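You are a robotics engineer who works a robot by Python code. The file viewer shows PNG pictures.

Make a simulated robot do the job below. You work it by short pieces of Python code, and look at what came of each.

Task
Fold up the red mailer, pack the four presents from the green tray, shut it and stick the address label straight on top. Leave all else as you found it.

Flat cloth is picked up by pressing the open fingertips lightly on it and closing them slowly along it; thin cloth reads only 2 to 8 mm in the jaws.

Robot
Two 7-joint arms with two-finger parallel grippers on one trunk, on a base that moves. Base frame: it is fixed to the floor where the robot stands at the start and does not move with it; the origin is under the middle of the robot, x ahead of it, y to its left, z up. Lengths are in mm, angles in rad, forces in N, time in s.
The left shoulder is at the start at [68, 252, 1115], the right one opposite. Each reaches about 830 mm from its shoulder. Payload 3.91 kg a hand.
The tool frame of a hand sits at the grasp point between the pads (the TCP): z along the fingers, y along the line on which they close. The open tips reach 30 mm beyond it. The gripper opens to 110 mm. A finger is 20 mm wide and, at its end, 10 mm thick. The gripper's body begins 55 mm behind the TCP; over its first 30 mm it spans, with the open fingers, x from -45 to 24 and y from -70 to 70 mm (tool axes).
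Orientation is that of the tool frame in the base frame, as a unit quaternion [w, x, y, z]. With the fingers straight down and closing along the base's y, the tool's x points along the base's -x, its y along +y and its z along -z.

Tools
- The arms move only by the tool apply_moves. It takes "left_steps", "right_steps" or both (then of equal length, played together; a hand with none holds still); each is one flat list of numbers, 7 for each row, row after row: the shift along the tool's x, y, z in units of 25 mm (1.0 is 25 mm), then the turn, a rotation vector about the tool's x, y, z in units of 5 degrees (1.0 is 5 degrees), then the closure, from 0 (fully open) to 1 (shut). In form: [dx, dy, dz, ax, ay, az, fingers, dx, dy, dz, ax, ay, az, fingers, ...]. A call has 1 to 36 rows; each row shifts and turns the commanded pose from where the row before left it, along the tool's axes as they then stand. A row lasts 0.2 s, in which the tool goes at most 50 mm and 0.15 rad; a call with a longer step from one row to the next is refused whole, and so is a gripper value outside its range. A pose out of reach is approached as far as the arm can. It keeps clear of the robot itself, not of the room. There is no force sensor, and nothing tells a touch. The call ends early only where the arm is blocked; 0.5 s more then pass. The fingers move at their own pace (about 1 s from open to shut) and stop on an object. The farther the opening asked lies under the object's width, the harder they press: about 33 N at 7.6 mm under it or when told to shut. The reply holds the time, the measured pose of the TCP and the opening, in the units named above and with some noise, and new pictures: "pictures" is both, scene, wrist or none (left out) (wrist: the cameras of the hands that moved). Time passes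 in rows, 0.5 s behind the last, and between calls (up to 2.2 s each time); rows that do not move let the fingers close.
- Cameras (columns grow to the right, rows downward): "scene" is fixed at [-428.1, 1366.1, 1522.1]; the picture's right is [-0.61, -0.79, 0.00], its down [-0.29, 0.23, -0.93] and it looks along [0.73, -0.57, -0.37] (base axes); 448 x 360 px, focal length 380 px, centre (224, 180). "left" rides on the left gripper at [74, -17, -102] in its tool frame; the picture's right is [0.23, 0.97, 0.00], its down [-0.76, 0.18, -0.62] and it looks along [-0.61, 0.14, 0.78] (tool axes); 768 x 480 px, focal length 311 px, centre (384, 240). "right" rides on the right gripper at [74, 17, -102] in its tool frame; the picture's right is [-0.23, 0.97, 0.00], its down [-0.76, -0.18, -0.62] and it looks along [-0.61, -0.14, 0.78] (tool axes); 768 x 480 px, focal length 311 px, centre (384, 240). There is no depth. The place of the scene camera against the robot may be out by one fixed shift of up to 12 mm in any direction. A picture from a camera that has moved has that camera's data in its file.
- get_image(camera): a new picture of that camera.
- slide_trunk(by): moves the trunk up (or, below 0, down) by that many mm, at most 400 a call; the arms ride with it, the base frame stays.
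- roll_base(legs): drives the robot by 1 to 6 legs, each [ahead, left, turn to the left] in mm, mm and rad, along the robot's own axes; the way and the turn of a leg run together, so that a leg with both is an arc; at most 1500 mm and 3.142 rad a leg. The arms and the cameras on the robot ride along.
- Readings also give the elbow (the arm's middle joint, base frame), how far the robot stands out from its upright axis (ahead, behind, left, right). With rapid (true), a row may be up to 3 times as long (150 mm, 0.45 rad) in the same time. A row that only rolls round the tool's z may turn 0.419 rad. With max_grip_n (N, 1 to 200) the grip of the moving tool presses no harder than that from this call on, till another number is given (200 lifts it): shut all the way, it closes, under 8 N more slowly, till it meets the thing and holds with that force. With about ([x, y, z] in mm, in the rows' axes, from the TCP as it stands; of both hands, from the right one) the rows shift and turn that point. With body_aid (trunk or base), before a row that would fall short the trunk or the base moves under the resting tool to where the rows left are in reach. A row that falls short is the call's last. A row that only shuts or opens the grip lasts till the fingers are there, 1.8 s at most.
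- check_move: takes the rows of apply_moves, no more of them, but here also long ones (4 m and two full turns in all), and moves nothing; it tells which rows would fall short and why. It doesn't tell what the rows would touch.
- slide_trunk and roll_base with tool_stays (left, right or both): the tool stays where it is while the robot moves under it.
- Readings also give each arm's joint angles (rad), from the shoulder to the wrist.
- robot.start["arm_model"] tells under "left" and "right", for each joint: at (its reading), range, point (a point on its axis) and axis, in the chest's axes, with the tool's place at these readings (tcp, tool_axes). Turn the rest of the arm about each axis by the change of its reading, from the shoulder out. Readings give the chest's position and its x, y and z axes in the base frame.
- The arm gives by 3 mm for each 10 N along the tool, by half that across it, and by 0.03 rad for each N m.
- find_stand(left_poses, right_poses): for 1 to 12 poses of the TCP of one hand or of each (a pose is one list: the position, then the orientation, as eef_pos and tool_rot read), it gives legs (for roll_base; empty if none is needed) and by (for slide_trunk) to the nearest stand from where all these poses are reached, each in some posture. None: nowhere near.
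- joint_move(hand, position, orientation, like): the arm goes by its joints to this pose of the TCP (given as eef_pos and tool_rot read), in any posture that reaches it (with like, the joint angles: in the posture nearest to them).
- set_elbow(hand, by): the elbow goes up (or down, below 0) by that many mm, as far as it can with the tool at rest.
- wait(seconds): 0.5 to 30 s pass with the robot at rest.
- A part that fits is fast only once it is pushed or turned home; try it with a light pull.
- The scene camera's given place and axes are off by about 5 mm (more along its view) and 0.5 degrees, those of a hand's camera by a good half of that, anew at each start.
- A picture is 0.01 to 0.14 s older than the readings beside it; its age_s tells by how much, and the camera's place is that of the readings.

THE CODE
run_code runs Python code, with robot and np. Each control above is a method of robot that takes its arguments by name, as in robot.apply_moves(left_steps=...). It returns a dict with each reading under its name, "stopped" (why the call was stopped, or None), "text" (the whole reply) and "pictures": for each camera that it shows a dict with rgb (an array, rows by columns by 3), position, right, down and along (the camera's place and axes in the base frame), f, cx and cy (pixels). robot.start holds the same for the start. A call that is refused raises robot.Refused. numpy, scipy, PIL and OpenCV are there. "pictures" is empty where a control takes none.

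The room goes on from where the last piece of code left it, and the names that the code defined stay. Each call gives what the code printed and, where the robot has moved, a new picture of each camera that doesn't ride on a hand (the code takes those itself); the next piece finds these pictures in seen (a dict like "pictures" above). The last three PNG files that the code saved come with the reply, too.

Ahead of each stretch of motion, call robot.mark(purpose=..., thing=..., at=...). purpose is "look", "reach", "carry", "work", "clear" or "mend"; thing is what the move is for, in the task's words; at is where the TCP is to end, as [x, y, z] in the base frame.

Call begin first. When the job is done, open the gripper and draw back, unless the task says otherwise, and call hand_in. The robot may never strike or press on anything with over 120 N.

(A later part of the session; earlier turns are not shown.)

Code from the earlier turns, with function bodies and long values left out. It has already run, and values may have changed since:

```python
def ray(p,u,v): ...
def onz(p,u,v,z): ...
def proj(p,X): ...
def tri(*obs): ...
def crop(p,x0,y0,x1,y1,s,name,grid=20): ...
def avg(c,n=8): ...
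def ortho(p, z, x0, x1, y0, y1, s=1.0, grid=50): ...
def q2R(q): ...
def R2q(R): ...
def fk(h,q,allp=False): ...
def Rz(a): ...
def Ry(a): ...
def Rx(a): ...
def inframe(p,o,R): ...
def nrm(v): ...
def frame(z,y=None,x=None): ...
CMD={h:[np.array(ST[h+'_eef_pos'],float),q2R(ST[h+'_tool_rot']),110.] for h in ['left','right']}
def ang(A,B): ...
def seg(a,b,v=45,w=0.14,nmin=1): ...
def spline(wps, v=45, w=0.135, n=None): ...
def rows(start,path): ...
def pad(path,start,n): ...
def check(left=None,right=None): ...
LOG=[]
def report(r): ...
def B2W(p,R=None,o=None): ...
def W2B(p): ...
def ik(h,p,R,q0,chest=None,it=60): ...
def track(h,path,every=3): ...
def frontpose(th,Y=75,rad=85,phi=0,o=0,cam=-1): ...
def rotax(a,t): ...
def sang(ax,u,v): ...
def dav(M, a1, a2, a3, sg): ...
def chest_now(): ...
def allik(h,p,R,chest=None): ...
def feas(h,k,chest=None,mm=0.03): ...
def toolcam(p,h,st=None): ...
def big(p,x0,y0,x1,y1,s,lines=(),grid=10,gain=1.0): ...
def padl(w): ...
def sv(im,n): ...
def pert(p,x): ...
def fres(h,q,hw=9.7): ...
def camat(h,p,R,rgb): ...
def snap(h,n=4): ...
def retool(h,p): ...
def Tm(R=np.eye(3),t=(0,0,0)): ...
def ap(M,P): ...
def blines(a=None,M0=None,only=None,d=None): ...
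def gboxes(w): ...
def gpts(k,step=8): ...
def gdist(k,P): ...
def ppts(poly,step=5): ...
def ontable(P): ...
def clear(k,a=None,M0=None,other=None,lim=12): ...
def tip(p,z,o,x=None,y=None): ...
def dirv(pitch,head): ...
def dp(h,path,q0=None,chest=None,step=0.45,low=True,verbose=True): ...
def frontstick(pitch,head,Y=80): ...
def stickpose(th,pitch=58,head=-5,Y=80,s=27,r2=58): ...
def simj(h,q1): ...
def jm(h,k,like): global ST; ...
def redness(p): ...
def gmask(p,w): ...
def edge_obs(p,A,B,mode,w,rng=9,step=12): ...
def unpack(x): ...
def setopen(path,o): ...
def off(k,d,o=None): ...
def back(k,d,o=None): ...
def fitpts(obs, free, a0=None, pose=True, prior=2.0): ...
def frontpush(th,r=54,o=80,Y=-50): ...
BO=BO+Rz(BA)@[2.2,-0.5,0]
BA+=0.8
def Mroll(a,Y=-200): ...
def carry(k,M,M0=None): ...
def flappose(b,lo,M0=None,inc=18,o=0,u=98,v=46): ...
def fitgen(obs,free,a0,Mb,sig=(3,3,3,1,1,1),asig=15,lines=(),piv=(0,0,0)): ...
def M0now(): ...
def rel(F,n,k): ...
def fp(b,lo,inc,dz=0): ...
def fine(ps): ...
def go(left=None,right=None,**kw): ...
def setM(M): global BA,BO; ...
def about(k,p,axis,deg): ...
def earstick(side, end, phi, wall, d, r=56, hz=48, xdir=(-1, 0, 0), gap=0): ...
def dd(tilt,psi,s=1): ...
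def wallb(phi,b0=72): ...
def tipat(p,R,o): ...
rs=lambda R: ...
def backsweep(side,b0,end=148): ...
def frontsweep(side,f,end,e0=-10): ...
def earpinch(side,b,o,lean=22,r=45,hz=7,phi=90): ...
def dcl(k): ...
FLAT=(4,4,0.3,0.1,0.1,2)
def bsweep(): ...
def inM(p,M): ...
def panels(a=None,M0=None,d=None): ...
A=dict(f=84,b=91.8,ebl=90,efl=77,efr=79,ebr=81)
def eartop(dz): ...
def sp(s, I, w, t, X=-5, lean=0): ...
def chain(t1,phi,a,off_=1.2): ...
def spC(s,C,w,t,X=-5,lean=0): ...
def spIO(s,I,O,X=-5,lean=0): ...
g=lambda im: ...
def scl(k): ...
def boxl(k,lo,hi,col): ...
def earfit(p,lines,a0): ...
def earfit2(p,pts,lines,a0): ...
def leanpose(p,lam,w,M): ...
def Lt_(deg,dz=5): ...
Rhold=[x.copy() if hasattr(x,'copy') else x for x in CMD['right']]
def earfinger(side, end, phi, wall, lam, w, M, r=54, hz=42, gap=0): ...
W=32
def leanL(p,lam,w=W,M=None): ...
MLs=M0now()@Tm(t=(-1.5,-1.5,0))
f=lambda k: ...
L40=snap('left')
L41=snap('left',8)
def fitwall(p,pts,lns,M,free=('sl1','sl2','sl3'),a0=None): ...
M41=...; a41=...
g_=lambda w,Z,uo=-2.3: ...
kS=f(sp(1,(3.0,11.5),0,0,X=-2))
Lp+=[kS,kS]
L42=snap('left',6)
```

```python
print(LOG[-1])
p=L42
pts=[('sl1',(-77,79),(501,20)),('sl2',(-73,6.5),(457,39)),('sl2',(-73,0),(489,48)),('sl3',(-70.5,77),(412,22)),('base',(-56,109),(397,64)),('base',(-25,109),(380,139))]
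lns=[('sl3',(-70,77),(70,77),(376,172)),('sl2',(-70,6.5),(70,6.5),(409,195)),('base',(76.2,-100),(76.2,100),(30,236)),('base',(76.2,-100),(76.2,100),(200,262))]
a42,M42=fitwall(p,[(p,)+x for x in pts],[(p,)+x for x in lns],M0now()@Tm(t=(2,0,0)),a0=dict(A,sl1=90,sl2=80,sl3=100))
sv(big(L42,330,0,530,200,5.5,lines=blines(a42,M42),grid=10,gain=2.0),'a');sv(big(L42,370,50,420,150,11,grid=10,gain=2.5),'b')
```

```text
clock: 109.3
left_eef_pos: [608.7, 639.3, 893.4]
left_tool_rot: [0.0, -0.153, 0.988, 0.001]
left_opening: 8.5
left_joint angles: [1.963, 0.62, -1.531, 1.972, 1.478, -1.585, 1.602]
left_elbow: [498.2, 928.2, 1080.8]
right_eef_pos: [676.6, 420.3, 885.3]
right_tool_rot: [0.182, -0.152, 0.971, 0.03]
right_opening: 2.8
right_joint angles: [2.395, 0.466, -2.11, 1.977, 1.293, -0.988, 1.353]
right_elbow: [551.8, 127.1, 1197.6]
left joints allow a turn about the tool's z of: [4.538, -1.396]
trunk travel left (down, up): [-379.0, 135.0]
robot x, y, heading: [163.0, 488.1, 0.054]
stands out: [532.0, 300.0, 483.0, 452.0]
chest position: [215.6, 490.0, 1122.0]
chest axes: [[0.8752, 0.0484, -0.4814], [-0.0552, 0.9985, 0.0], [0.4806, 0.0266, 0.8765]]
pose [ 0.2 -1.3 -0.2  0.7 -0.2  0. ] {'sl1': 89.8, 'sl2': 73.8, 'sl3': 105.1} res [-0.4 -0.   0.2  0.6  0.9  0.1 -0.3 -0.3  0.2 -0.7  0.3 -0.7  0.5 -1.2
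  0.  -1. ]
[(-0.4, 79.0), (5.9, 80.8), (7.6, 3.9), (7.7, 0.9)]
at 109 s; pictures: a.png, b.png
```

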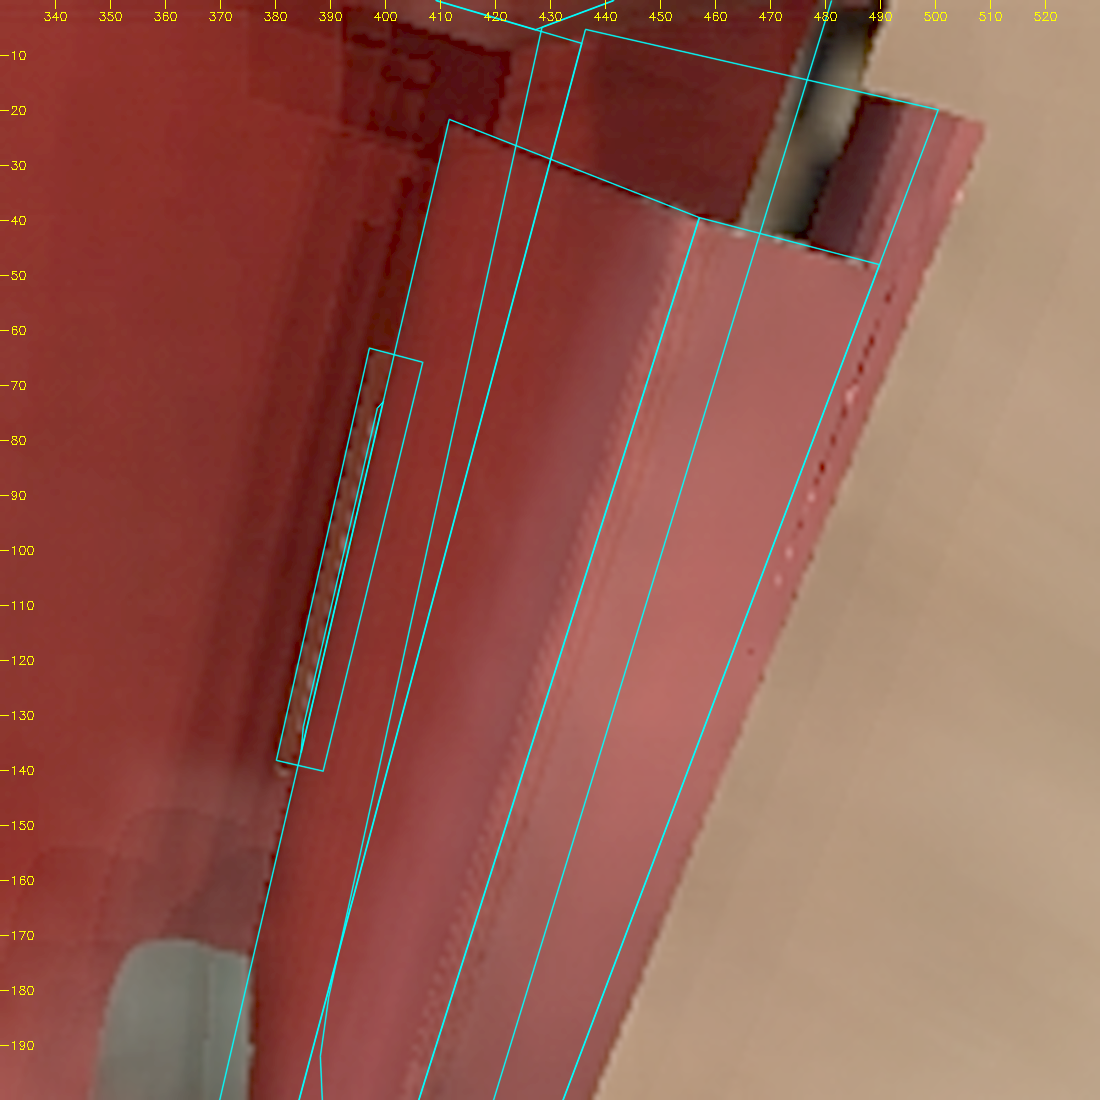

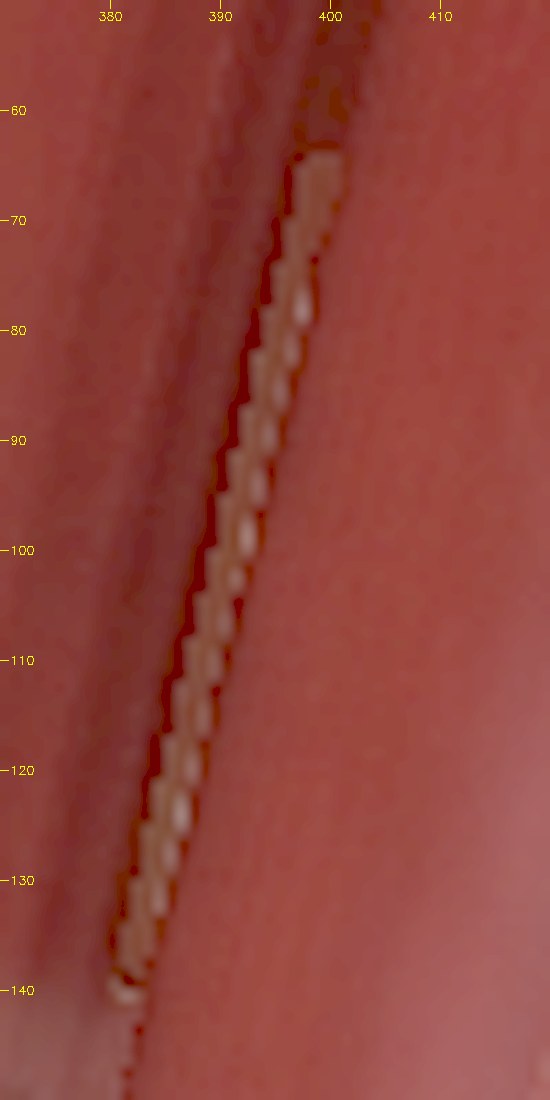

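```python
MW=MLs@Tm(t=(2,0,0))
kP=leanpose((6,114.6,9),20,0,MW);kQ=leanpose((6,114.6,2.5),21.5,0,MW)
Lp=seg(CMD['left'],kP,nmin=4)+[kQ,kQ]
t=check(Lp)
print(clear(kQ,A,MW,other=Rhold))
robot.mark(purpose='work',thing='red mailer: left side wall, press tabs home',at=[float(x) for x in kQ[0]])
r=go(Lp,max_grip_n=13)
print(r['text'])
L43=snap('left',6)
sv(big(L43,0,0,768,480,1.6,grid=50,gain=1.5),'b')
```

```text
every row is in reach
base/fing 0, efl/fing -3, efl/BODY -1, ebl/fing -3, sl1/fing -4, sl1/BODY -3, sl2/fing -4, sl2/BODY -4, sl3/fing -3, sl3/BODY -4, table/f+ 0, table/f- 0, other 88
left [609.5 640.3 890.9] err [2.6 1.9 8.8] rot err [0.2 0.2 0.3] open 9.8 q [ 1.99  0.6  -1.64  2.17  1.09 -1.61  1.84] elbow [500.8, 921.2, 1087.4]
right [676.5 420.5 885.4] err [ 0.8 -0.2  7.8] rot err [-0.1  0.3  0.4] open 2.8 q [ 2.39  0.47 -2.11  1.98  1.29 -0.98  1.35] elbow [551.8, 129.9, 1197.3]
t 110.6 chest [215.2, 489.3, 1124.9] stopped None
>> left joints allow a turn about the tool's z of: [5.236, -1.396]
clock: 110.6
left_eef_pos: [609.5, 640.3, 890.9]
left_tool_rot: [0.183, -0.154, 0.971, 0.031]
left_opening: 9.8
left_joint angles: [1.986, 0.604, -1.641, 2.171, 1.089, -1.614, 1.836]
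left_elbow: [500.8, 921.2, 1087.4]
right_eef_pos: [676.5, 420.5, 885.4]
right_tool_rot: [0.182, -0.155, 0.971, 0.029]
right_opening: 2.8
right_joint angles: [2.386, 0.466, -2.114, 1.976, 1.288, -0.981, 1.347]
right_elbow: [551.8, 129.9, 1197.3]
left joints allow a turn about the tool's z of: [5.236, -1.396]
trunk travel left (down, up): [-379.0, 135.0]
robot x, y, heading: [163.0, 488.1, 0.054]
stands out: [531.0, 299.0, 480.0, 451.0]
chest position: [215.2, 489.3, 1124.9]
chest axes: [[0.8769, 0.0484, -0.4782], [-0.0553, 0.9985, -0.0003], [0.4775, 0.0267, 0.8782]]
at 111 s; pictures: scene, b.png
```

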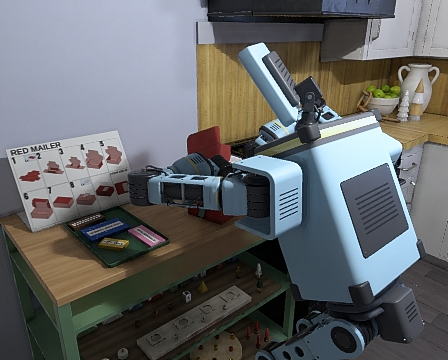

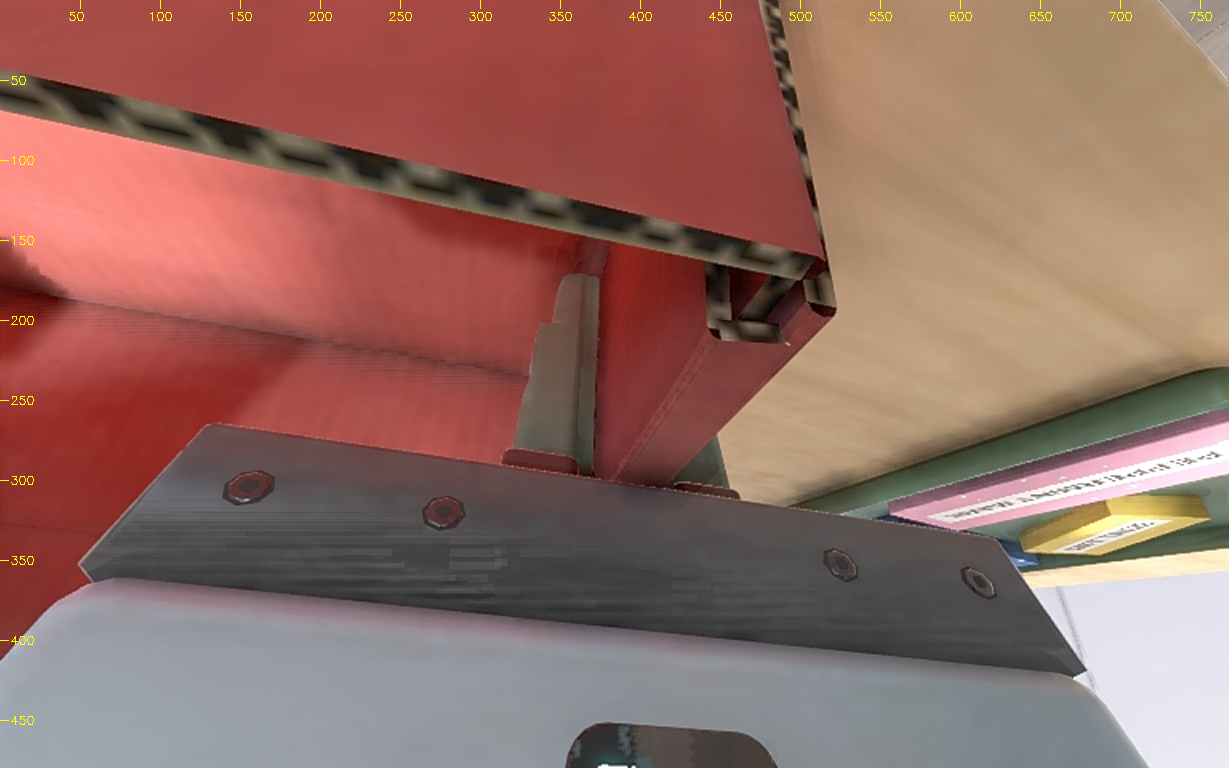

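```python
sv(big(L43,420,140,540,240,8,grid=10,gain=1.6),'a')
kQ2=off(kQ,(0,0,-2))
r=go([kQ,kQ2,kQ2],max_grip_n=200)
print([l for l in r['text'].split('\n') if not any(l.startswith(x) for x in ('left','right','chest','trunk','robot','stands','clock'))])
L44=snap('left',6)
sv(big(L44,420,140,540,240,8,grid=10,gain=1.6),'b')
```

```text
left [609.4 640.2 890.8] err [ 2.5  1.8 10.7] rot err [0.3 0.2 0.3] open 8.9 q [ 1.99  0.6  -1.64  2.17  1.09 -1.62  1.83] elbow [500.8, 921.2, 1087.4]
right [676.5 420.5 885.3] err [ 0.8 -0.2  7.7] rot err [-0.1  0.3  0.4] open 2.8 q [ 2.39  0.47 -2.11  1.97  1.29 -0.98  1.35] elbow [551.8, 129.9, 1197.3]
t 111.3 chest [214.9, 489.4, 1124.9] stopped None
>> left joints allow a turn about the tool's z of: [5.236, -1.396]
[]
at 111 s; pictures: scene, a.png, b.png
```

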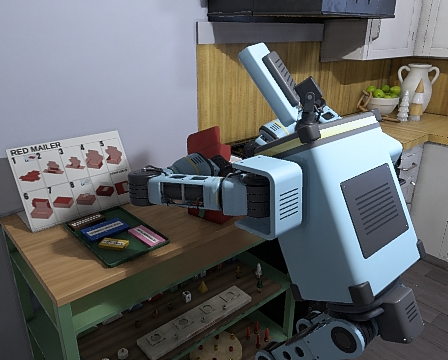

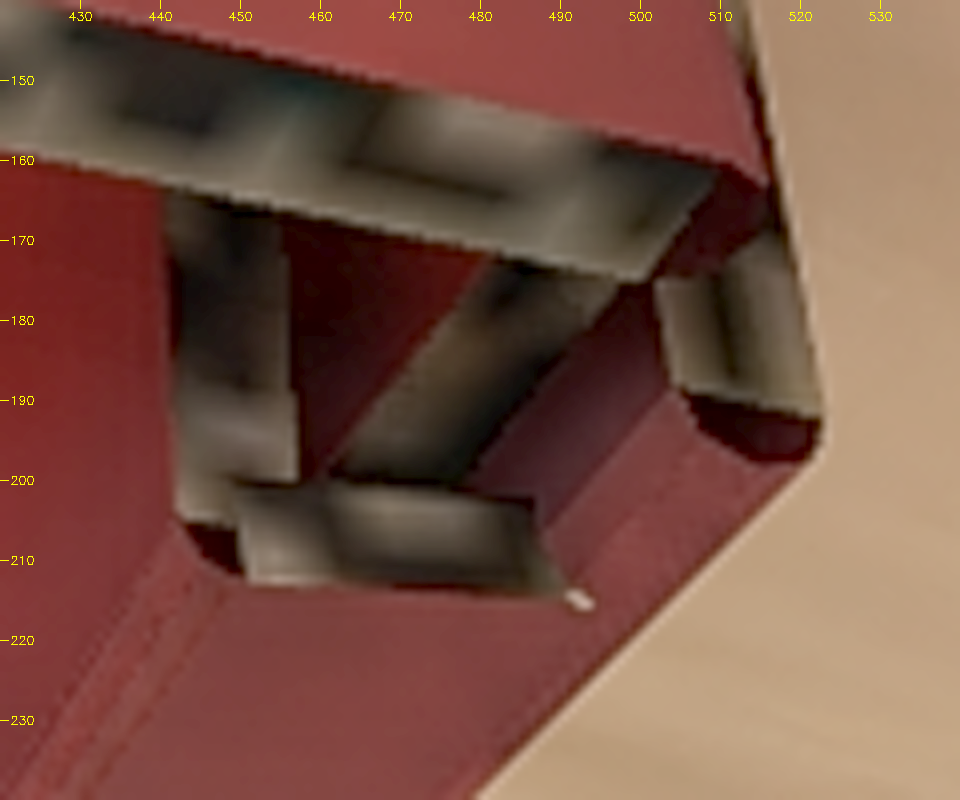

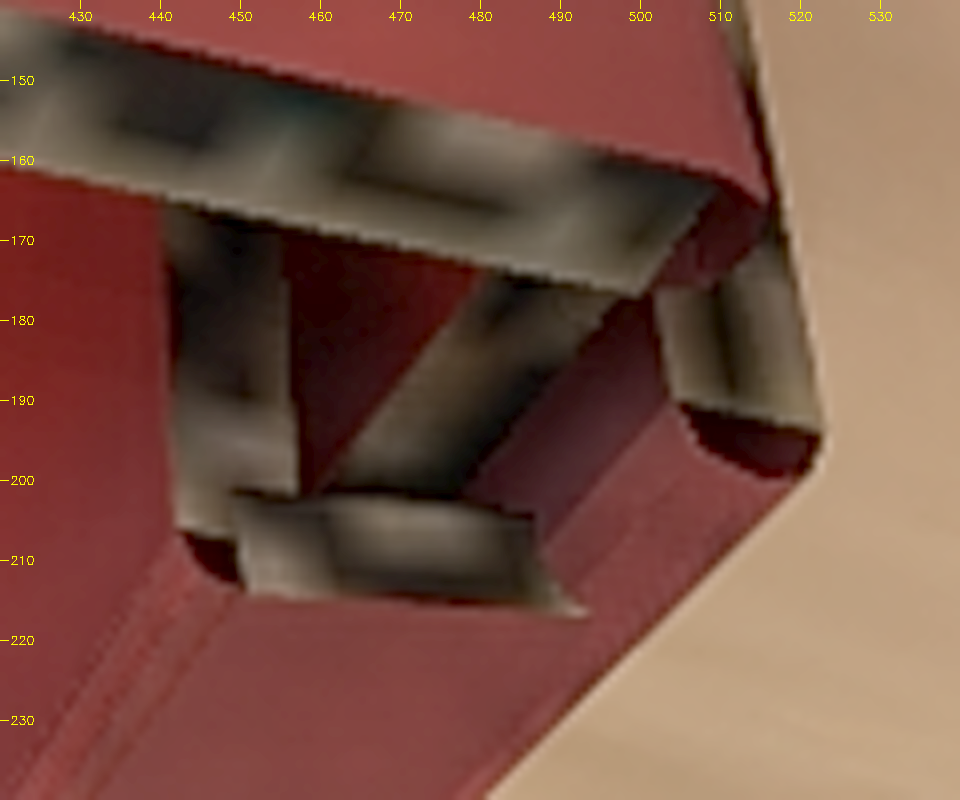

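```python
Lhold=[CMD['left'][0].copy(),CMD['left'][1].copy(),0.]
MR=M0now()@Tm(t=(-1.5,-0.5,0))@Tm(Rz(-0.4))
A.update(f=85,b=85,sl1=90,sl2=84,sl3=96)
ks=[earfinger('r','b',phi,85.5,26,W,MR,r=53) for phi in (105,125,145,162,174)]
k0=off(CMD['right'],(0,0,8),8);k1=leanpose((20,-116,26),23,22,MR);k2=leanpose((30,-108,42),25,W,MR)
Rp=[k0]+spline([k0,k1,k2]+ks,v=22);Rp+=[Rp[-1]]
for k in Rp: print(W2B(k[0]+30*k[1][:,2]).round(),round(k[2]),clear(k,dict(A,ebr=90,efr=80),MR,other=Lhold,lim=6))
t=check(None,Rp)
if 'every row' in t:
    robot.mark(purpose='work',thing='red mailer: right back ear',at=[float(x) for x in Rp[-1][0]])
    go(None,Rp)
    L45=snap('left');R45=snap('right')
    sv(big(R45,0,0,768,480,1.6,lines=blines(dict(A,ebr=174,efr=77),MR),grid=50,gain=1.4),'a');sv(big(R45,130,60,530,320,3,grid=20,gain=1.8),'b');sv(big(L45,0,0,768,480,1.2,grid=50,gain=1.4),'c')
```

```text
[   6. -115.    6.] 8 base/fing 3, efr/fing -7, efr/BODY -1, ebr/fing 4, sr1/fing 2, table/f+ 4, table/f- 4, other 88
[  17. -117.   24.] 21 efr/fing 1, other 89
[  27. -109.   42.] 31 other 82
[ 24. -89.  46.] 32 ebr/fing 0, other 62
[ 30. -69.  46.] 32 other 42
[ 43. -53.  45.] 32 other 26
[ 62. -43.  43.] 32 other 16
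[ 62. -43.  43.] 32 other 16
every row is in reach
left [609.8 638.  890.1] err [ 2.9 -0.4 10. ] rot err [0.2 0.2 0.4] open 8.9 q [ 1.99  0.6  -1.64  2.17  1.09 -1.62  1.84] elbow [501.8, 921.1, 1086.4]
right [704.8 506.2 921.8] err [-0.6  0.4 -0. ] rot err [ 0.1 -0.1 -0.2] open 31.7 q [ 2.4   0.24 -2.02  1.78  1.35 -1.02  1.39] elbow [565.8, 198.9, 1209.0]
t 113.2 chest [214.7, 489.5, 1123.8] stopped None
>> right joints allow a turn about the tool's z of: [1.745, -4.363]
at 113 s; pictures: scene, a.png, b.png, c.png
```

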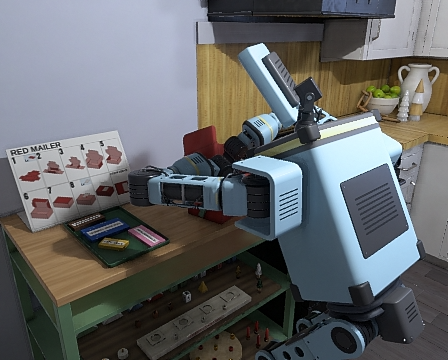

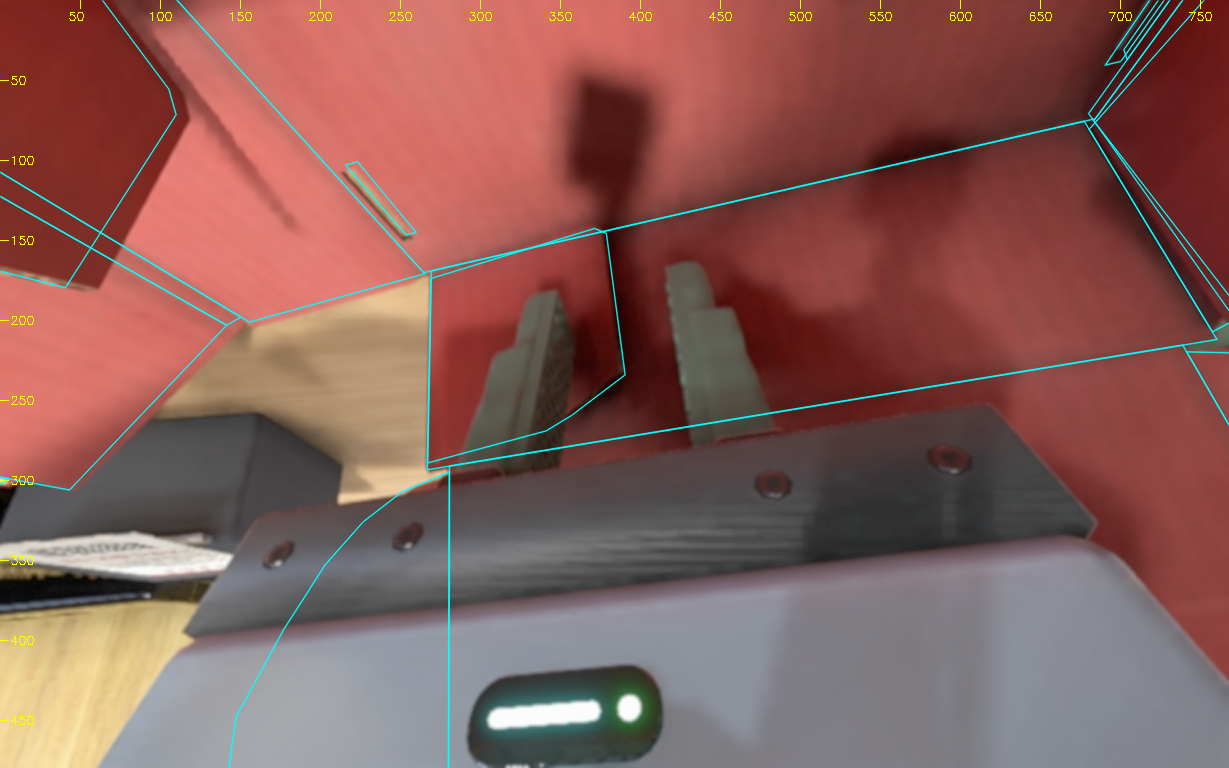

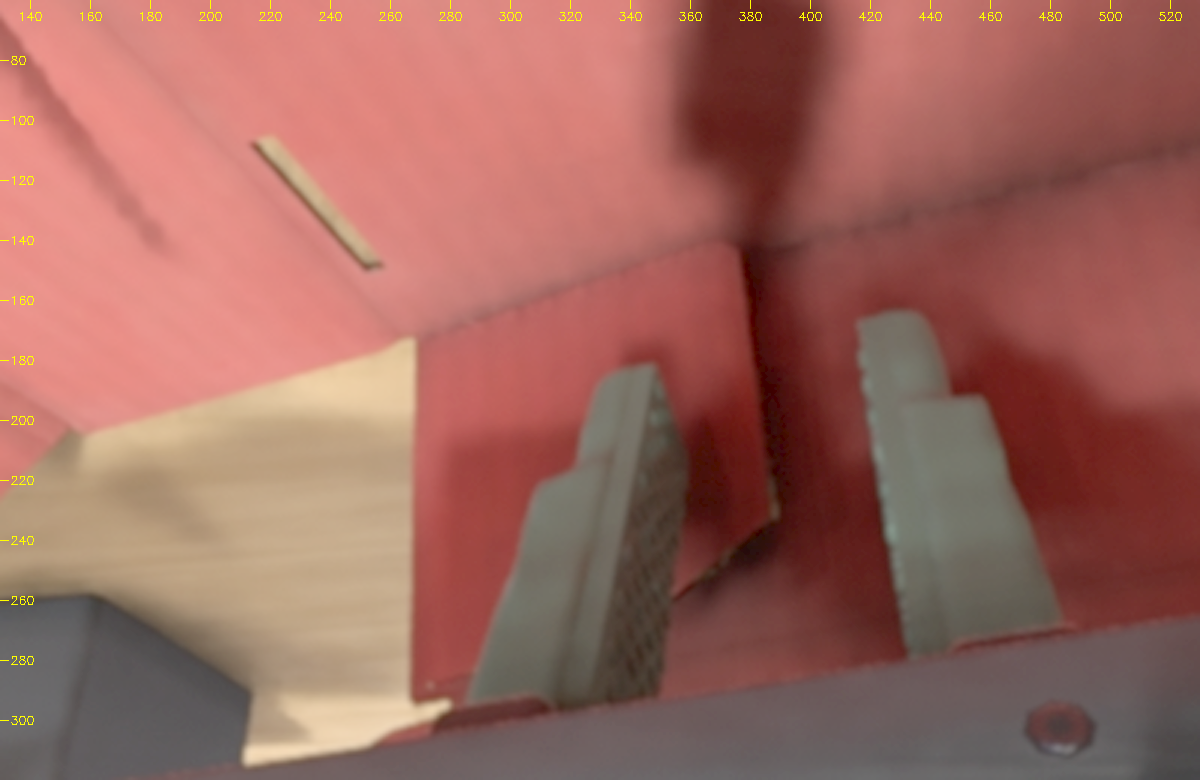

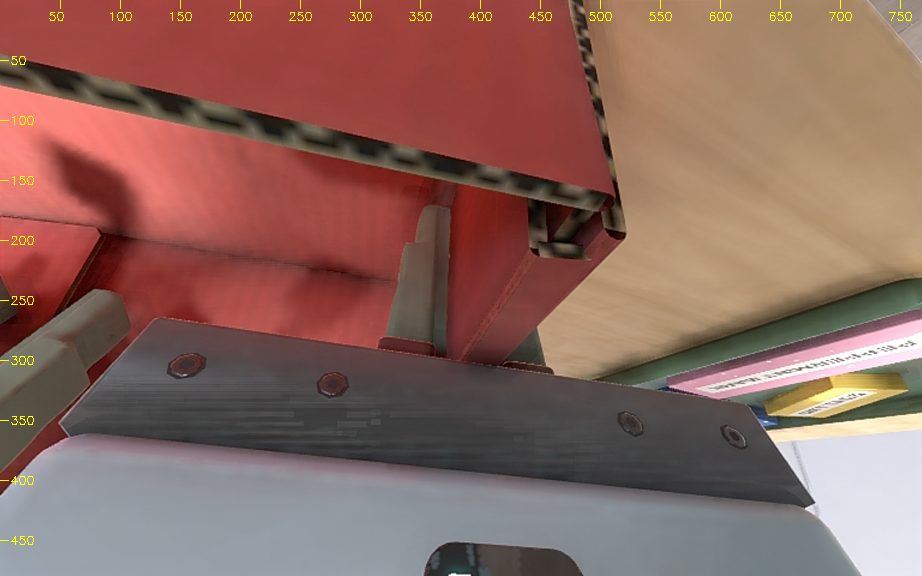

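```python
obs=[(R45,'ebr',(3.5,-68),(370,140)),(R45,'ebr',(7,-72),(377,143)),(R45,'ebr',(61,-72),(388,232)),(R45,'ebr',(76.5,0),(268,293)),(R45,'base',(76.2,-118.2),(265,173)),(R45,'base',(25,-111),(218,107)),(R45,'base',(56,-111),(254,149)),(R45,'sr1',(77,-79),(158,204)),(R45,'efr',(-61,-72),(62,181)),(R45,'efr',(-7,-72),(118,74)),(R45,'base',(76.2,115),(680,76))]
ln=[(R45,'base',(76.2,-100),(76.2,100),(480,119)),(R45,'base',(76.2,-100),(76.2,100),(400,141))]
a_,M_=fitgen(obs,['ebr','b','f','efr','sr1'],dict(A,ebr=174,efr=77),MR,sig=FLAT,lines=ln,piv=(0,115,0))
MR=M_.copy();A.update(f=87.5,b=float(a_['b']))
kA=off(CMD['right'],(3.5,0,0))
def leanR(p,lam,w=W): return leanpose(p,lam,w,MR)
w1=[kA,leanR((38,-60,52),22),leanR((12,-105,84),11),leanR((-14,-127,88),2),leanR((-22,-128,62),-3)]
ks=[earfinger('r','f',phi,87.5,-3,W,MR,r=53) for phi in (85,105,125,145,162,177)]
Rp=[kA,kA]+spline(w1+ks,v=28);Rp+=[Rp[-1]]
for k in Rp: print(W2B(k[0]+30*k[1][:,2]).round(),round(k[2]),clear(k,dict(A,ebr=90,efr=79),MR,other=Lhold,lim=6))
t=check(None,Rp)
```

```text
pose [-1.4 -1.3  0.2 -0.1 -0.   0.7] {'ebr': 171.1, 'b': 85.3, 'f': 87.4, 'efr': 78.3, 'sr1': 3.2} res [-1.1  0.6 -0.9  0.3 -0.2  0.9 -0.3 -2.1  0.4 -0.6  1.6 -1.4  3.1 -0.5
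  0.1  0.  -0.1  1.3  0.2 -1.1 -1.2 -2.2 -1.9  0.6]
[ 66. -43.  43.] 32 b/fing 4, other 16
[ 66. -43.  43.] 32 b/fing 4, other 16
[ 42. -56.  50.] 32 other 30
[ 28. -76.  63.] 32 other 53
[ 18. -96.  79.] 32 other 77
[   1. -117.   87.] 32 other 100
[ -18. -129.   84.] 32 other 112
[ -24. -128.   58.] 32 other 103
[ -27. -106.   45.] 32 efr/fing -5, other 79
[-28. -79.  45.] 32 other 53
[-42. -57.  44.] 32 other 30
[-65. -44.  43.] 32 f/fing 4, other 19
[-65. -44.  43.] 32 f/fing 4, other 19
every row is in reach
at 113 s; pictures: scene
```

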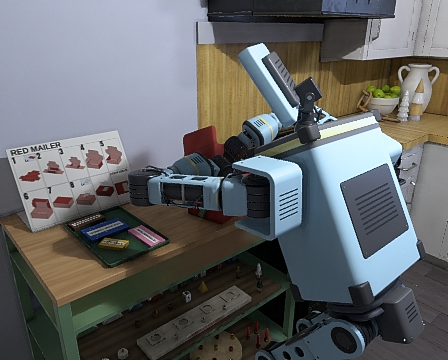

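```python
Rp[0]=Rp[1]=off(CMD['right'],(4.5,0,0))
robot.mark(purpose='work',thing='red mailer: right front ear',at=[float(x) for x in Rp[-1][0]])
go(None,Rp)
R46=snap('right');L46=snap('left')
sv(big(R46,0,0,768,480,1.6,lines=blines(dict(A,efr=175,ebr=88),MR),grid=50,gain=1.4),'a');sv(big(R46,130,110,480,290,3.4,grid=20,gain=1.6),'b');sv(big(L46,0,0,768,480,1.2,grid=50,gain=1.4),'c')
```

```text
left [608.8 636.3 890.2] err [ 1.9 -2.1 10.1] rot err [-0.1  0.  -0.1] open 8.9 q [ 1.99  0.6  -1.64  2.18  1.09 -1.62  1.84] elbow [498.3, 923.5, 1084.9]
right [598.6 470.3 925.3] err [ 0.3 -0.7  0.7] rot err [ 0.  -0.3  0.1] open 31.8 q [ 2.42  0.3  -1.96  1.86  1.87 -1.24  1.18] elbow [561.4, 185.5, 1213.2]
t 116.2 chest [215.4, 489.0, 1121.6] stopped None
>> right joints allow a turn about the tool's z of: [2.269, -4.189]
at 116 s; pictures: scene, a.png, b.png, c.png
```

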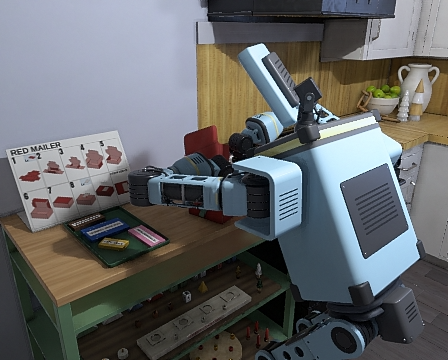

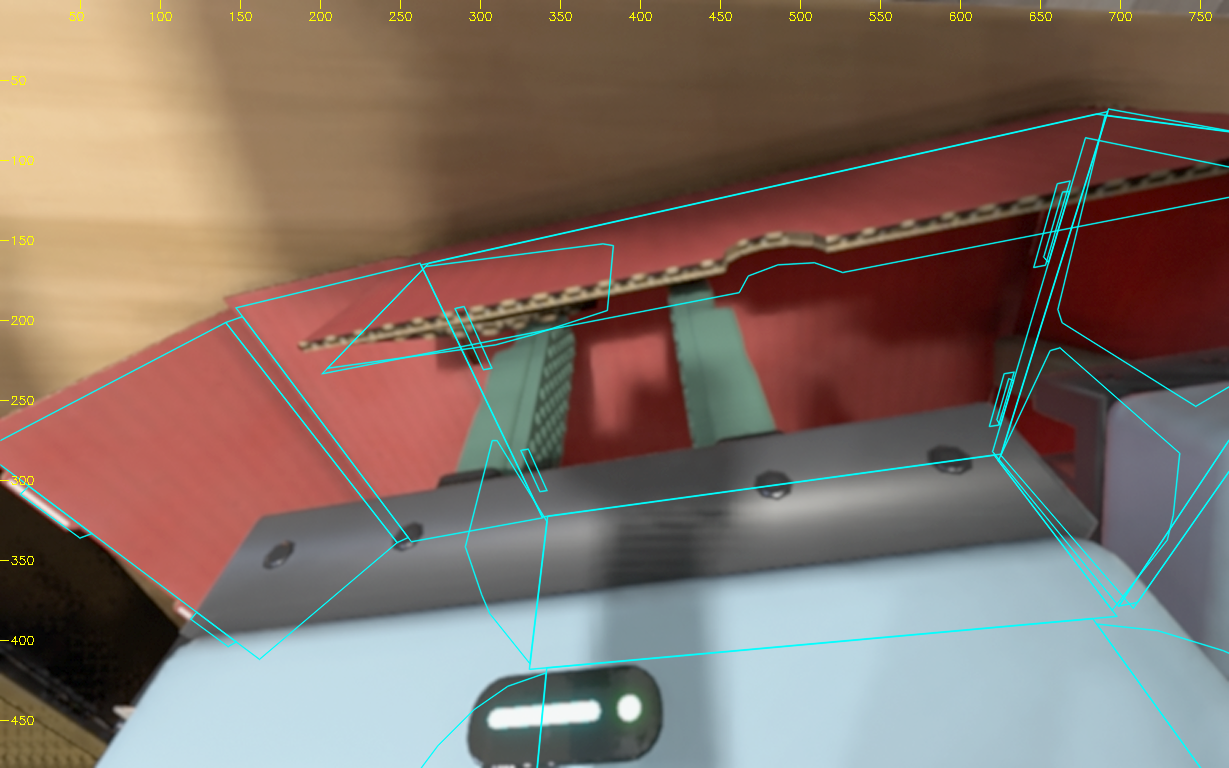

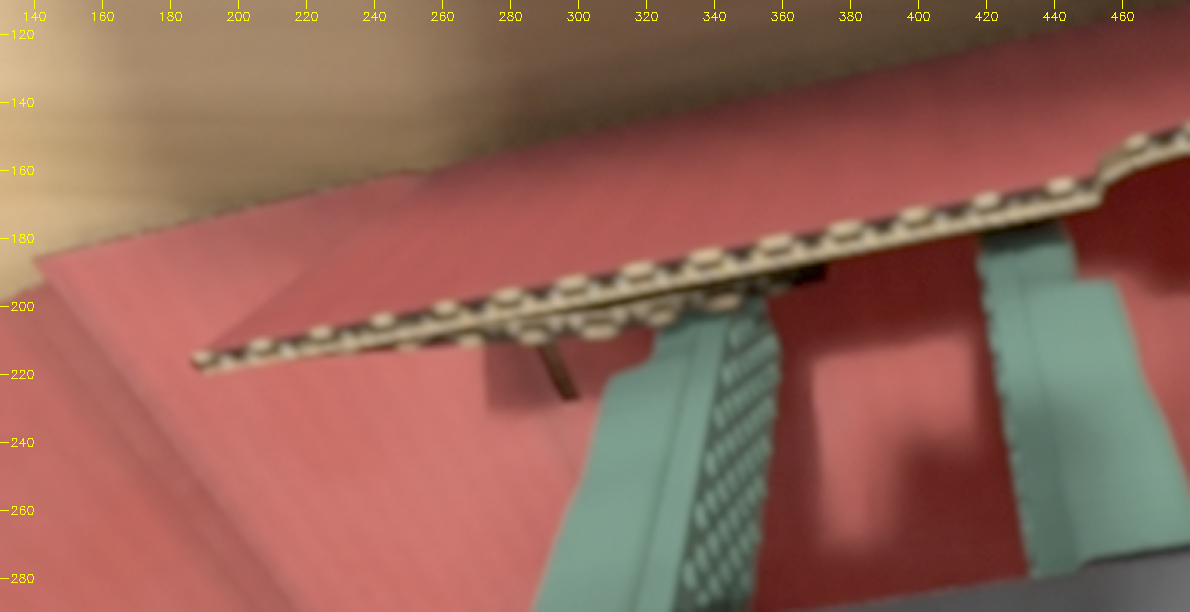

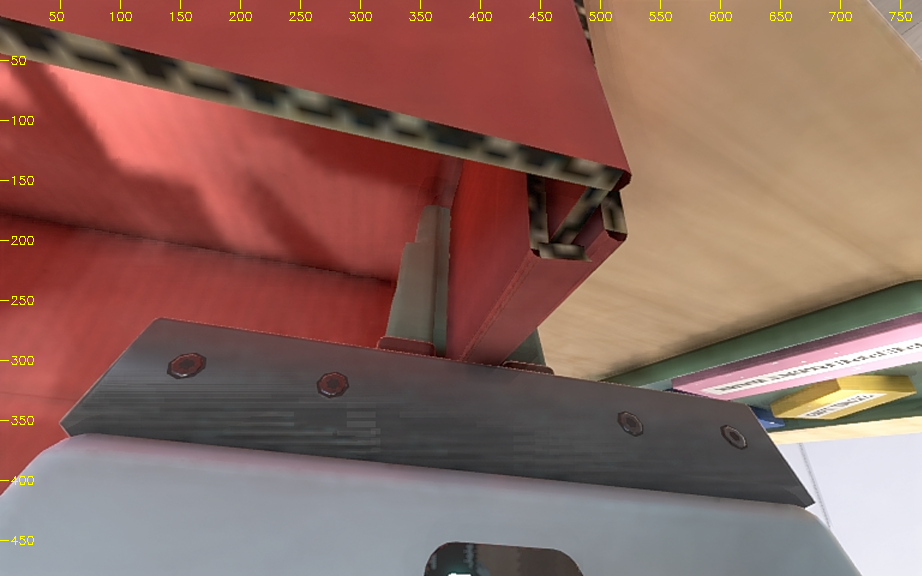

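```python
obs=[(R46,'f',(-79.1,-115),(188,216)),(R46,'base',(-76.2,-118.2),(252,161)),(R46,'sr1',(-77,-79),(141,187)),(R46,'base',(-25,-111),(298,227)),(R46,'efr',(-61,-72),(372,190)),(R46,'base',(-76.2,118.2),(690,66)),(R46,'sr3',(-28,-80),(45,331))]
ln=[(R46,'f',(-79.1,-100),(-79.1,100),(440,167)),(R46,'f',(-79.1,-100),(-79.1,100),(760,104)),(R46,'efr',(-76.5,0),(-73.8,-44),(288,207)),(R46,'sr3',(-73,0),(-70.5,-77),(2,264))]
a_,M_=fitgen(obs,['efr','f','sr1','sr2','sr3'],dict(A,efr=175,f=85),MR,sig=FLAT,lines=ln,piv=(0,115,0))
print('in M0:',(np.linalg.inv(M0now())@M_)[:3,3].round(1),np.degrees(np.arctan2(M_[1,0],M_[0,0]))-BA)
MR=M_.copy();MR[2,3]=BO[2];A.update({k:float(a_[k]) for k in ('f','sr1','sr2','sr3')});A.update(efr=88,ebr=88)
fR=lambda k:carry(k,MR)
kA=off(CMD['right'],(-2.5,0,0))
ins=fR(spC(-1,chain(3,50,14)+np.array([-3,0]),0,47,X=-3));pre=back(ins,72);pre=off(pre,(0,-6,0))
w1=[kA,leanR((-42,-62,58),-2),leanR((-25,-115,100),0,24),fR(sp(-1,(-95,112),8,24,X=-8)),fR(sp(-1,(-150,88),0,42,X=-3)),pre,ins]
Rp=[kA,kA]+spline(w1,v=40)
for k in Rp: print(W2B(k[0]+30*k[1][:,2]).round(),round(k[2]),clear(k,A,MR,lim=14),scl(k),dcl(k))
S=[ins,fR(spC(-1,chain(25,62,14),0,43,X=-3)),fR(spC(-1,chain(48,70,15),0,38,X=-3))]
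S2=[S[-1],fR(spC(-1,chain(70,72,20),30,33,X=-3)),fR(spIO(-1,(22,91),(-12,72),X=-2)),fR(spIO(-1,(42,95),(-9,69),X=-2))]
S3=[S2[-1],fR(spIO(-1,(49,71),(-2.5,53),X=-2)),fR(spIO(-1,(41,47),(-2.3,40),X=-2)),fR(spIO(-1,(38,29),(-2.3,27),X=-2)),fR(spIO(-1,(39.2,11),(-2.3,11),X=-2))]
check(None,Rp+spline(S,v=22)+spline(S2,v=20)+spline(S3,v=16))
```

```text
pose [-2.3 -2.5 -0.   0.   0.  -0.3] {'efr': 171.9, 'f': 84.3, 'sr1': 2.1, 'sr2': 16.0, 'sr3': 36.6} res [-2.1  1.4  5.5 -0.2  1.  -0.8  1.8 -0.   0.3  0.  -0.7 -0.1 -0.7  0.3
  0.   0.3  0.1 -0.3]
in M0: [-4.5 -4.3  0.3] -0.06379703854715757
[-68. -44.  43.] 32 f/fing 7 stove body 274 disp body 226
[-68. -44.  43.] 32 f/fing 7 stove body 274 disp body 226
[-44. -70.  61.] 31  stove body 261 disp body 199
[-35. -98.  88.] 27 efr/fing 11 stove body 249 disp body 188
[ -27. -131.  102.] 22  stove body 225 disp body 170
[ -21. -165.  106.] 17  stove body 189 disp body 145
[ -16. -199.  109.] 12  stove body 153 disp body 126
[ -12. -228.  111.] 7  stove body 123 disp body 108
[  -9. -252.  104.] 4  stove body 91 disp body 87
[  -8. -271.   89.] 0  stove body 56 disp body 73
[  -8. -285.   57.] 0  stove body 11 disp body 63
[  -8. -263.   25.] 0  stove body 8 disp body 59
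[  -8. -226.    9.] 0 sr3/fing 3, table/f+ 11, table/f- 4 stove rear 25 disp rear 59
every row is in reach
at 116 s; pictures: scene
```

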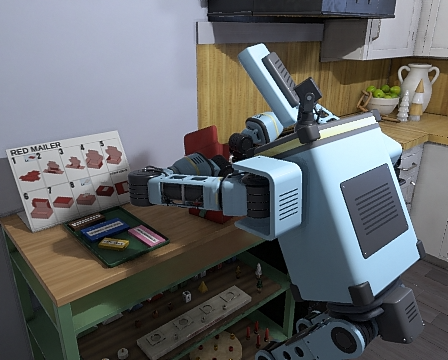

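```python
w1=[kA,leanR((-42,-62,58),-2),leanR((-25,-115,100),0,24),fR(sp(-1,(-90,112),8,26,X=-8)),fR(sp(-1,(-140,97),0,40,X=-3)),fR(sp(-1,(-149,62),0,45,X=-3))]
Rp=[kA,kA]+spline(w1,v=38)+seg(w1[-1],ins,v=28)
for k in Rp: print(W2B(k[0]+30*k[1][:,2]).round(),round(k[2]),clear(k,A,MR,lim=14),scl(k))
Rp2=spline(S,v=22)
t=check(None,Rp+Rp2)
```

```text
[-68. -44.  43.] 32 f/fing 7 stove body 274
[-68. -44.  43.] 32 f/fing 7 stove body 274
[-45. -69.  60.] 32  stove body 262
[-35. -95.  86.] 28 efr/fing 8 stove body 251
[ -28. -125.  101.] 23  stove body 231
[ -22. -154.  105.] 18  stove body 198
[ -17. -183.  108.] 13  stove body 165
[ -13. -212.  110.] 9  stove body 134
[ -10. -241.  108.] 4  stove body 102
[  -8. -263.   97.] 0  stove body 68
[  -8. -271.   62.] 0 sr3/fing 12 stove body 27
[  -8. -256.   45.] 0 sr3/fing 7 stove body 24
[  -8. -241.   27.] 0 sr3/fing 5 stove rear 26
[  -8. -226.    9.] 0 sr3/fing 3, table/f+ 11, table/f- 4 stove rear 25
every row is in reach
at 116 s; pictures: scene
```

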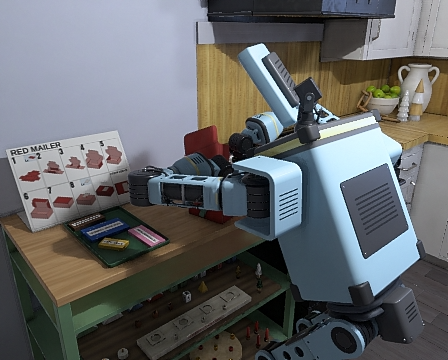

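```python
robot.mark(purpose='reach',thing='red mailer: right side wall',at=[float(x) for x in ins[0]])
go(None,Rp[:-3])
R47=snap('right')
sv(big(R47,0,0,768,480,1.6,lines=blines(A,MR),grid=50,gain=1.2),'a');sv(big(R47,368,0,768,300,3,grid=20,gain=1.5),'b')
```

```text
left [608.7 636.  890.2] err [ 1.8 -2.4 10.1] rot err [-0.2  0.  -0.1] open 8.9 q [ 1.99  0.6  -1.64  2.18  1.09 -1.61  1.84] elbow [498.3, 923.5, 1084.9]
right [725.7 252.4 935.7] err [-1.8  1.4  0.5] rot err [ 0.1 -0.2  0.3] open 0.0 q [ 2.1   0.92 -1.75  1.37  2.41 -1.33  0.02] elbow [486.8, 2.6, 1113.3]
t 118.9 chest [215.1, 489.0, 1121.4] stopped None
>> right joints allow a turn about the tool's z of: [3.142, -3.142]
at 119 s; pictures: scene, a.png, b.png
```

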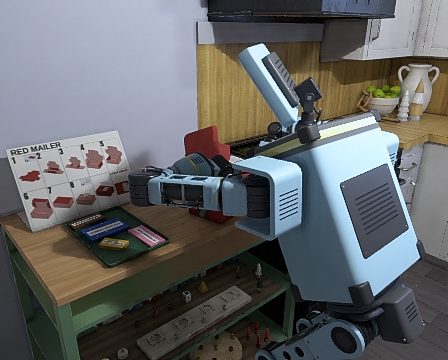

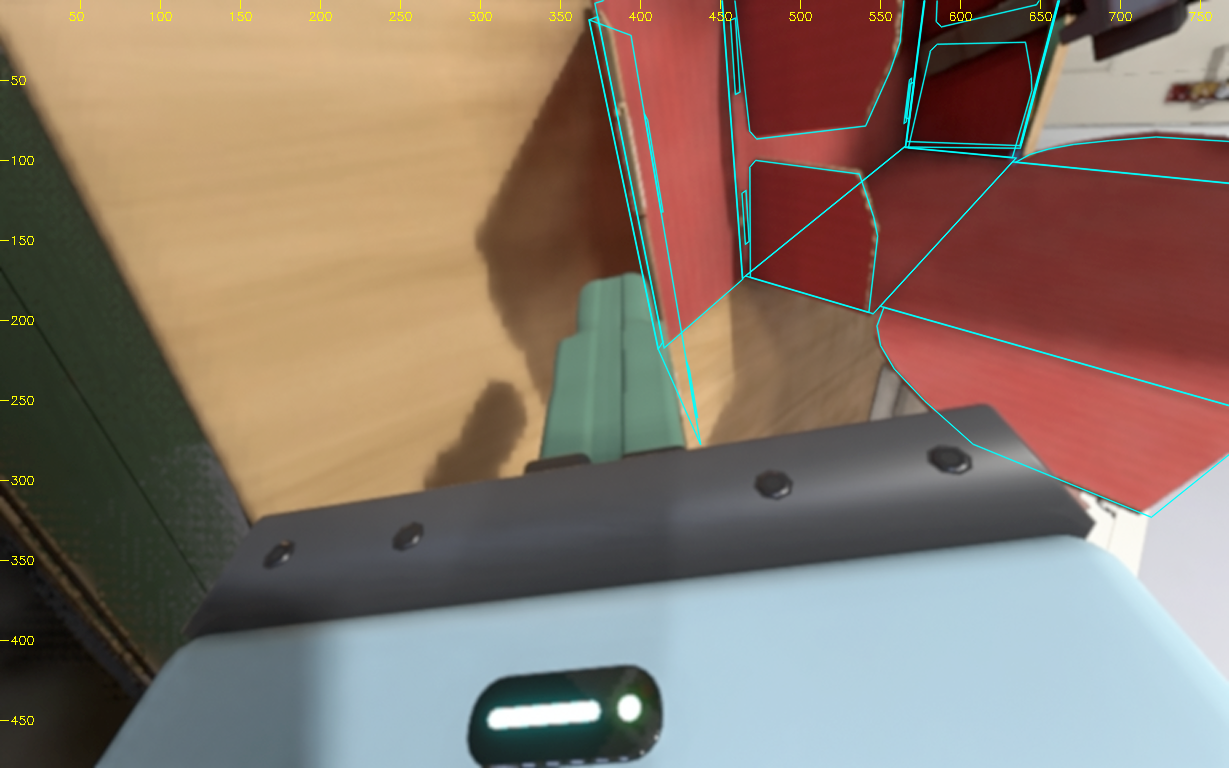

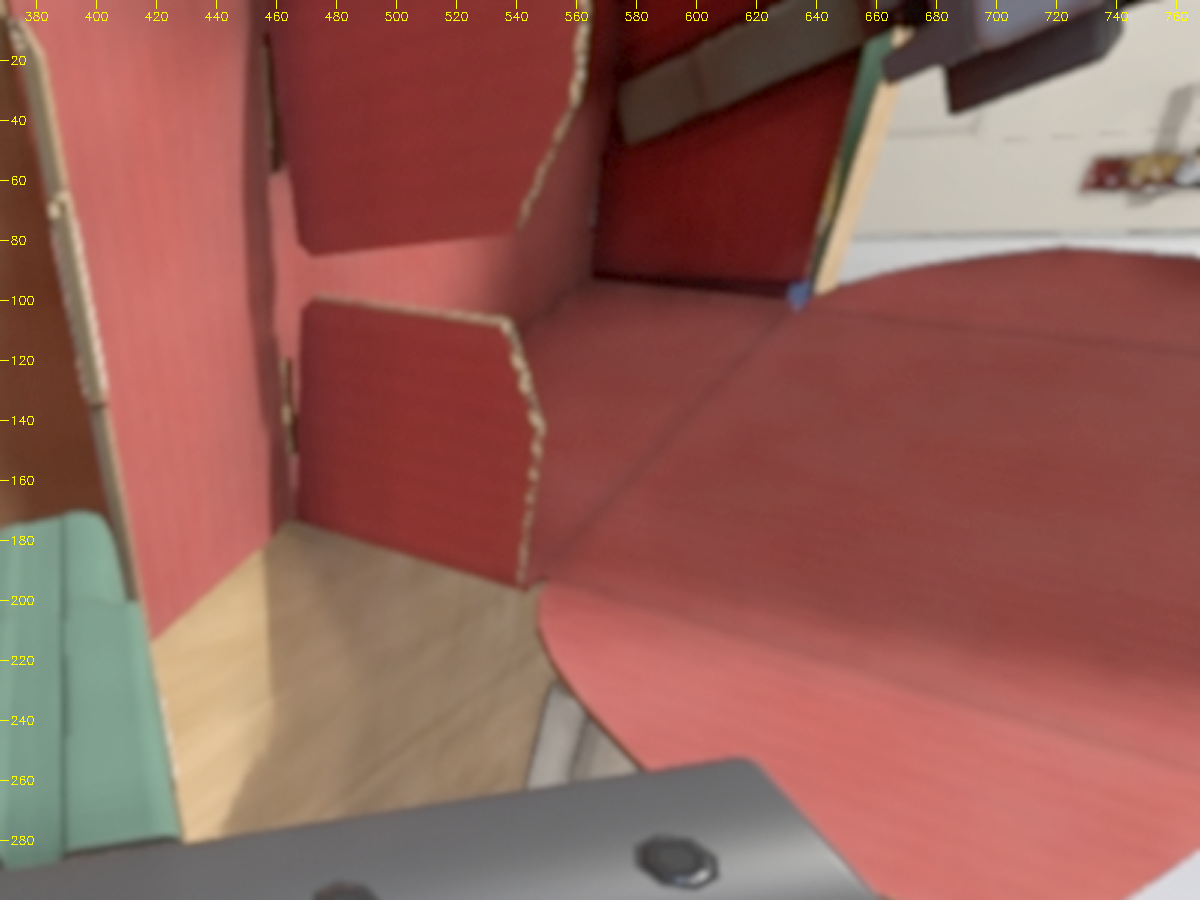

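```python
i1=fR(sp(-1,(-138,42),0,46,X=-3));i2=fR(sp(-1,(-122,24),0,47,X=-3));ins2=fR(sp(-1,(-105,9),0,47,X=-3))
print([scl(k) for k in (i1,i2,ins2)])
Sa=[ins2,fR(spC(-1,chain(25,60,15),0,43,X=-3)),fR(spC(-1,chain(48,68,15),0,38,X=-3)),fR(spC(-1,chain(70,70,20),30,33,X=-3)),fR(spIO(-1,(23,92),(-13,72),X=-2))]
Rq=[i1,i2,ins2]+spline(Sa,v=21)
for k in Rq: print(W2B(k[0]+30*k[1][:,2]).round(),round(k[2]))
robot.mark(purpose='work',thing='red mailer: right side wall',at=[float(x) for x in Rq[-1][0]])
go(None,Rq)
A.update(sr1=88,sr2=30,sr3=42)
R48=snap('right')
sv(big(R48,0,0,768,480,1.6,lines=blines(A,MR),grid=50,gain=1.2),'a');sv(big(R48,0,0,768,480,1.6,grid=50,gain=1.4),'b')
```

```text
['stove body 19', 'stove rear 21', 'stove rear 24']
[  -8. -260.   42.] 0
[  -8. -244.   24.] 0
[  -8. -228.    9.] 0
[  -8. -220.   26.] 0
[  -8. -211.   41.] 0
[  -8. -199.   55.] 0
[  -8. -186.   67.] 0
[  -8. -171.   75.] 10
[  -8. -154.   80.] 30
[  -7. -136.   82.] 36
[  -7. -117.   82.] 41
left [608.6 636.2 890.2] err [ 1.7 -2.2 10.1] rot err [-0.1  0.1  0.1] open 8.9 q [ 1.98  0.6  -1.64  2.17  1.08 -1.61  1.84] elbow [501.0, 921.1, 1086.5]
right [680.1 404.1 958.3] err [ 0.6 -0.2 -1.8] rot err [ 0.2 -0.3 -0.2] open 41.1 q [ 2.29  0.68 -1.85  1.7   2.14 -1.09  0.61] elbow [531.8, 66.8, 1172.2]
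t 121.5 chest [215.2, 488.8, 1125.5] stopped None
>> right joints allow a turn about the tool's z of: [2.793, -3.665]
at 121 s; pictures: scene, a.png, b.png
```

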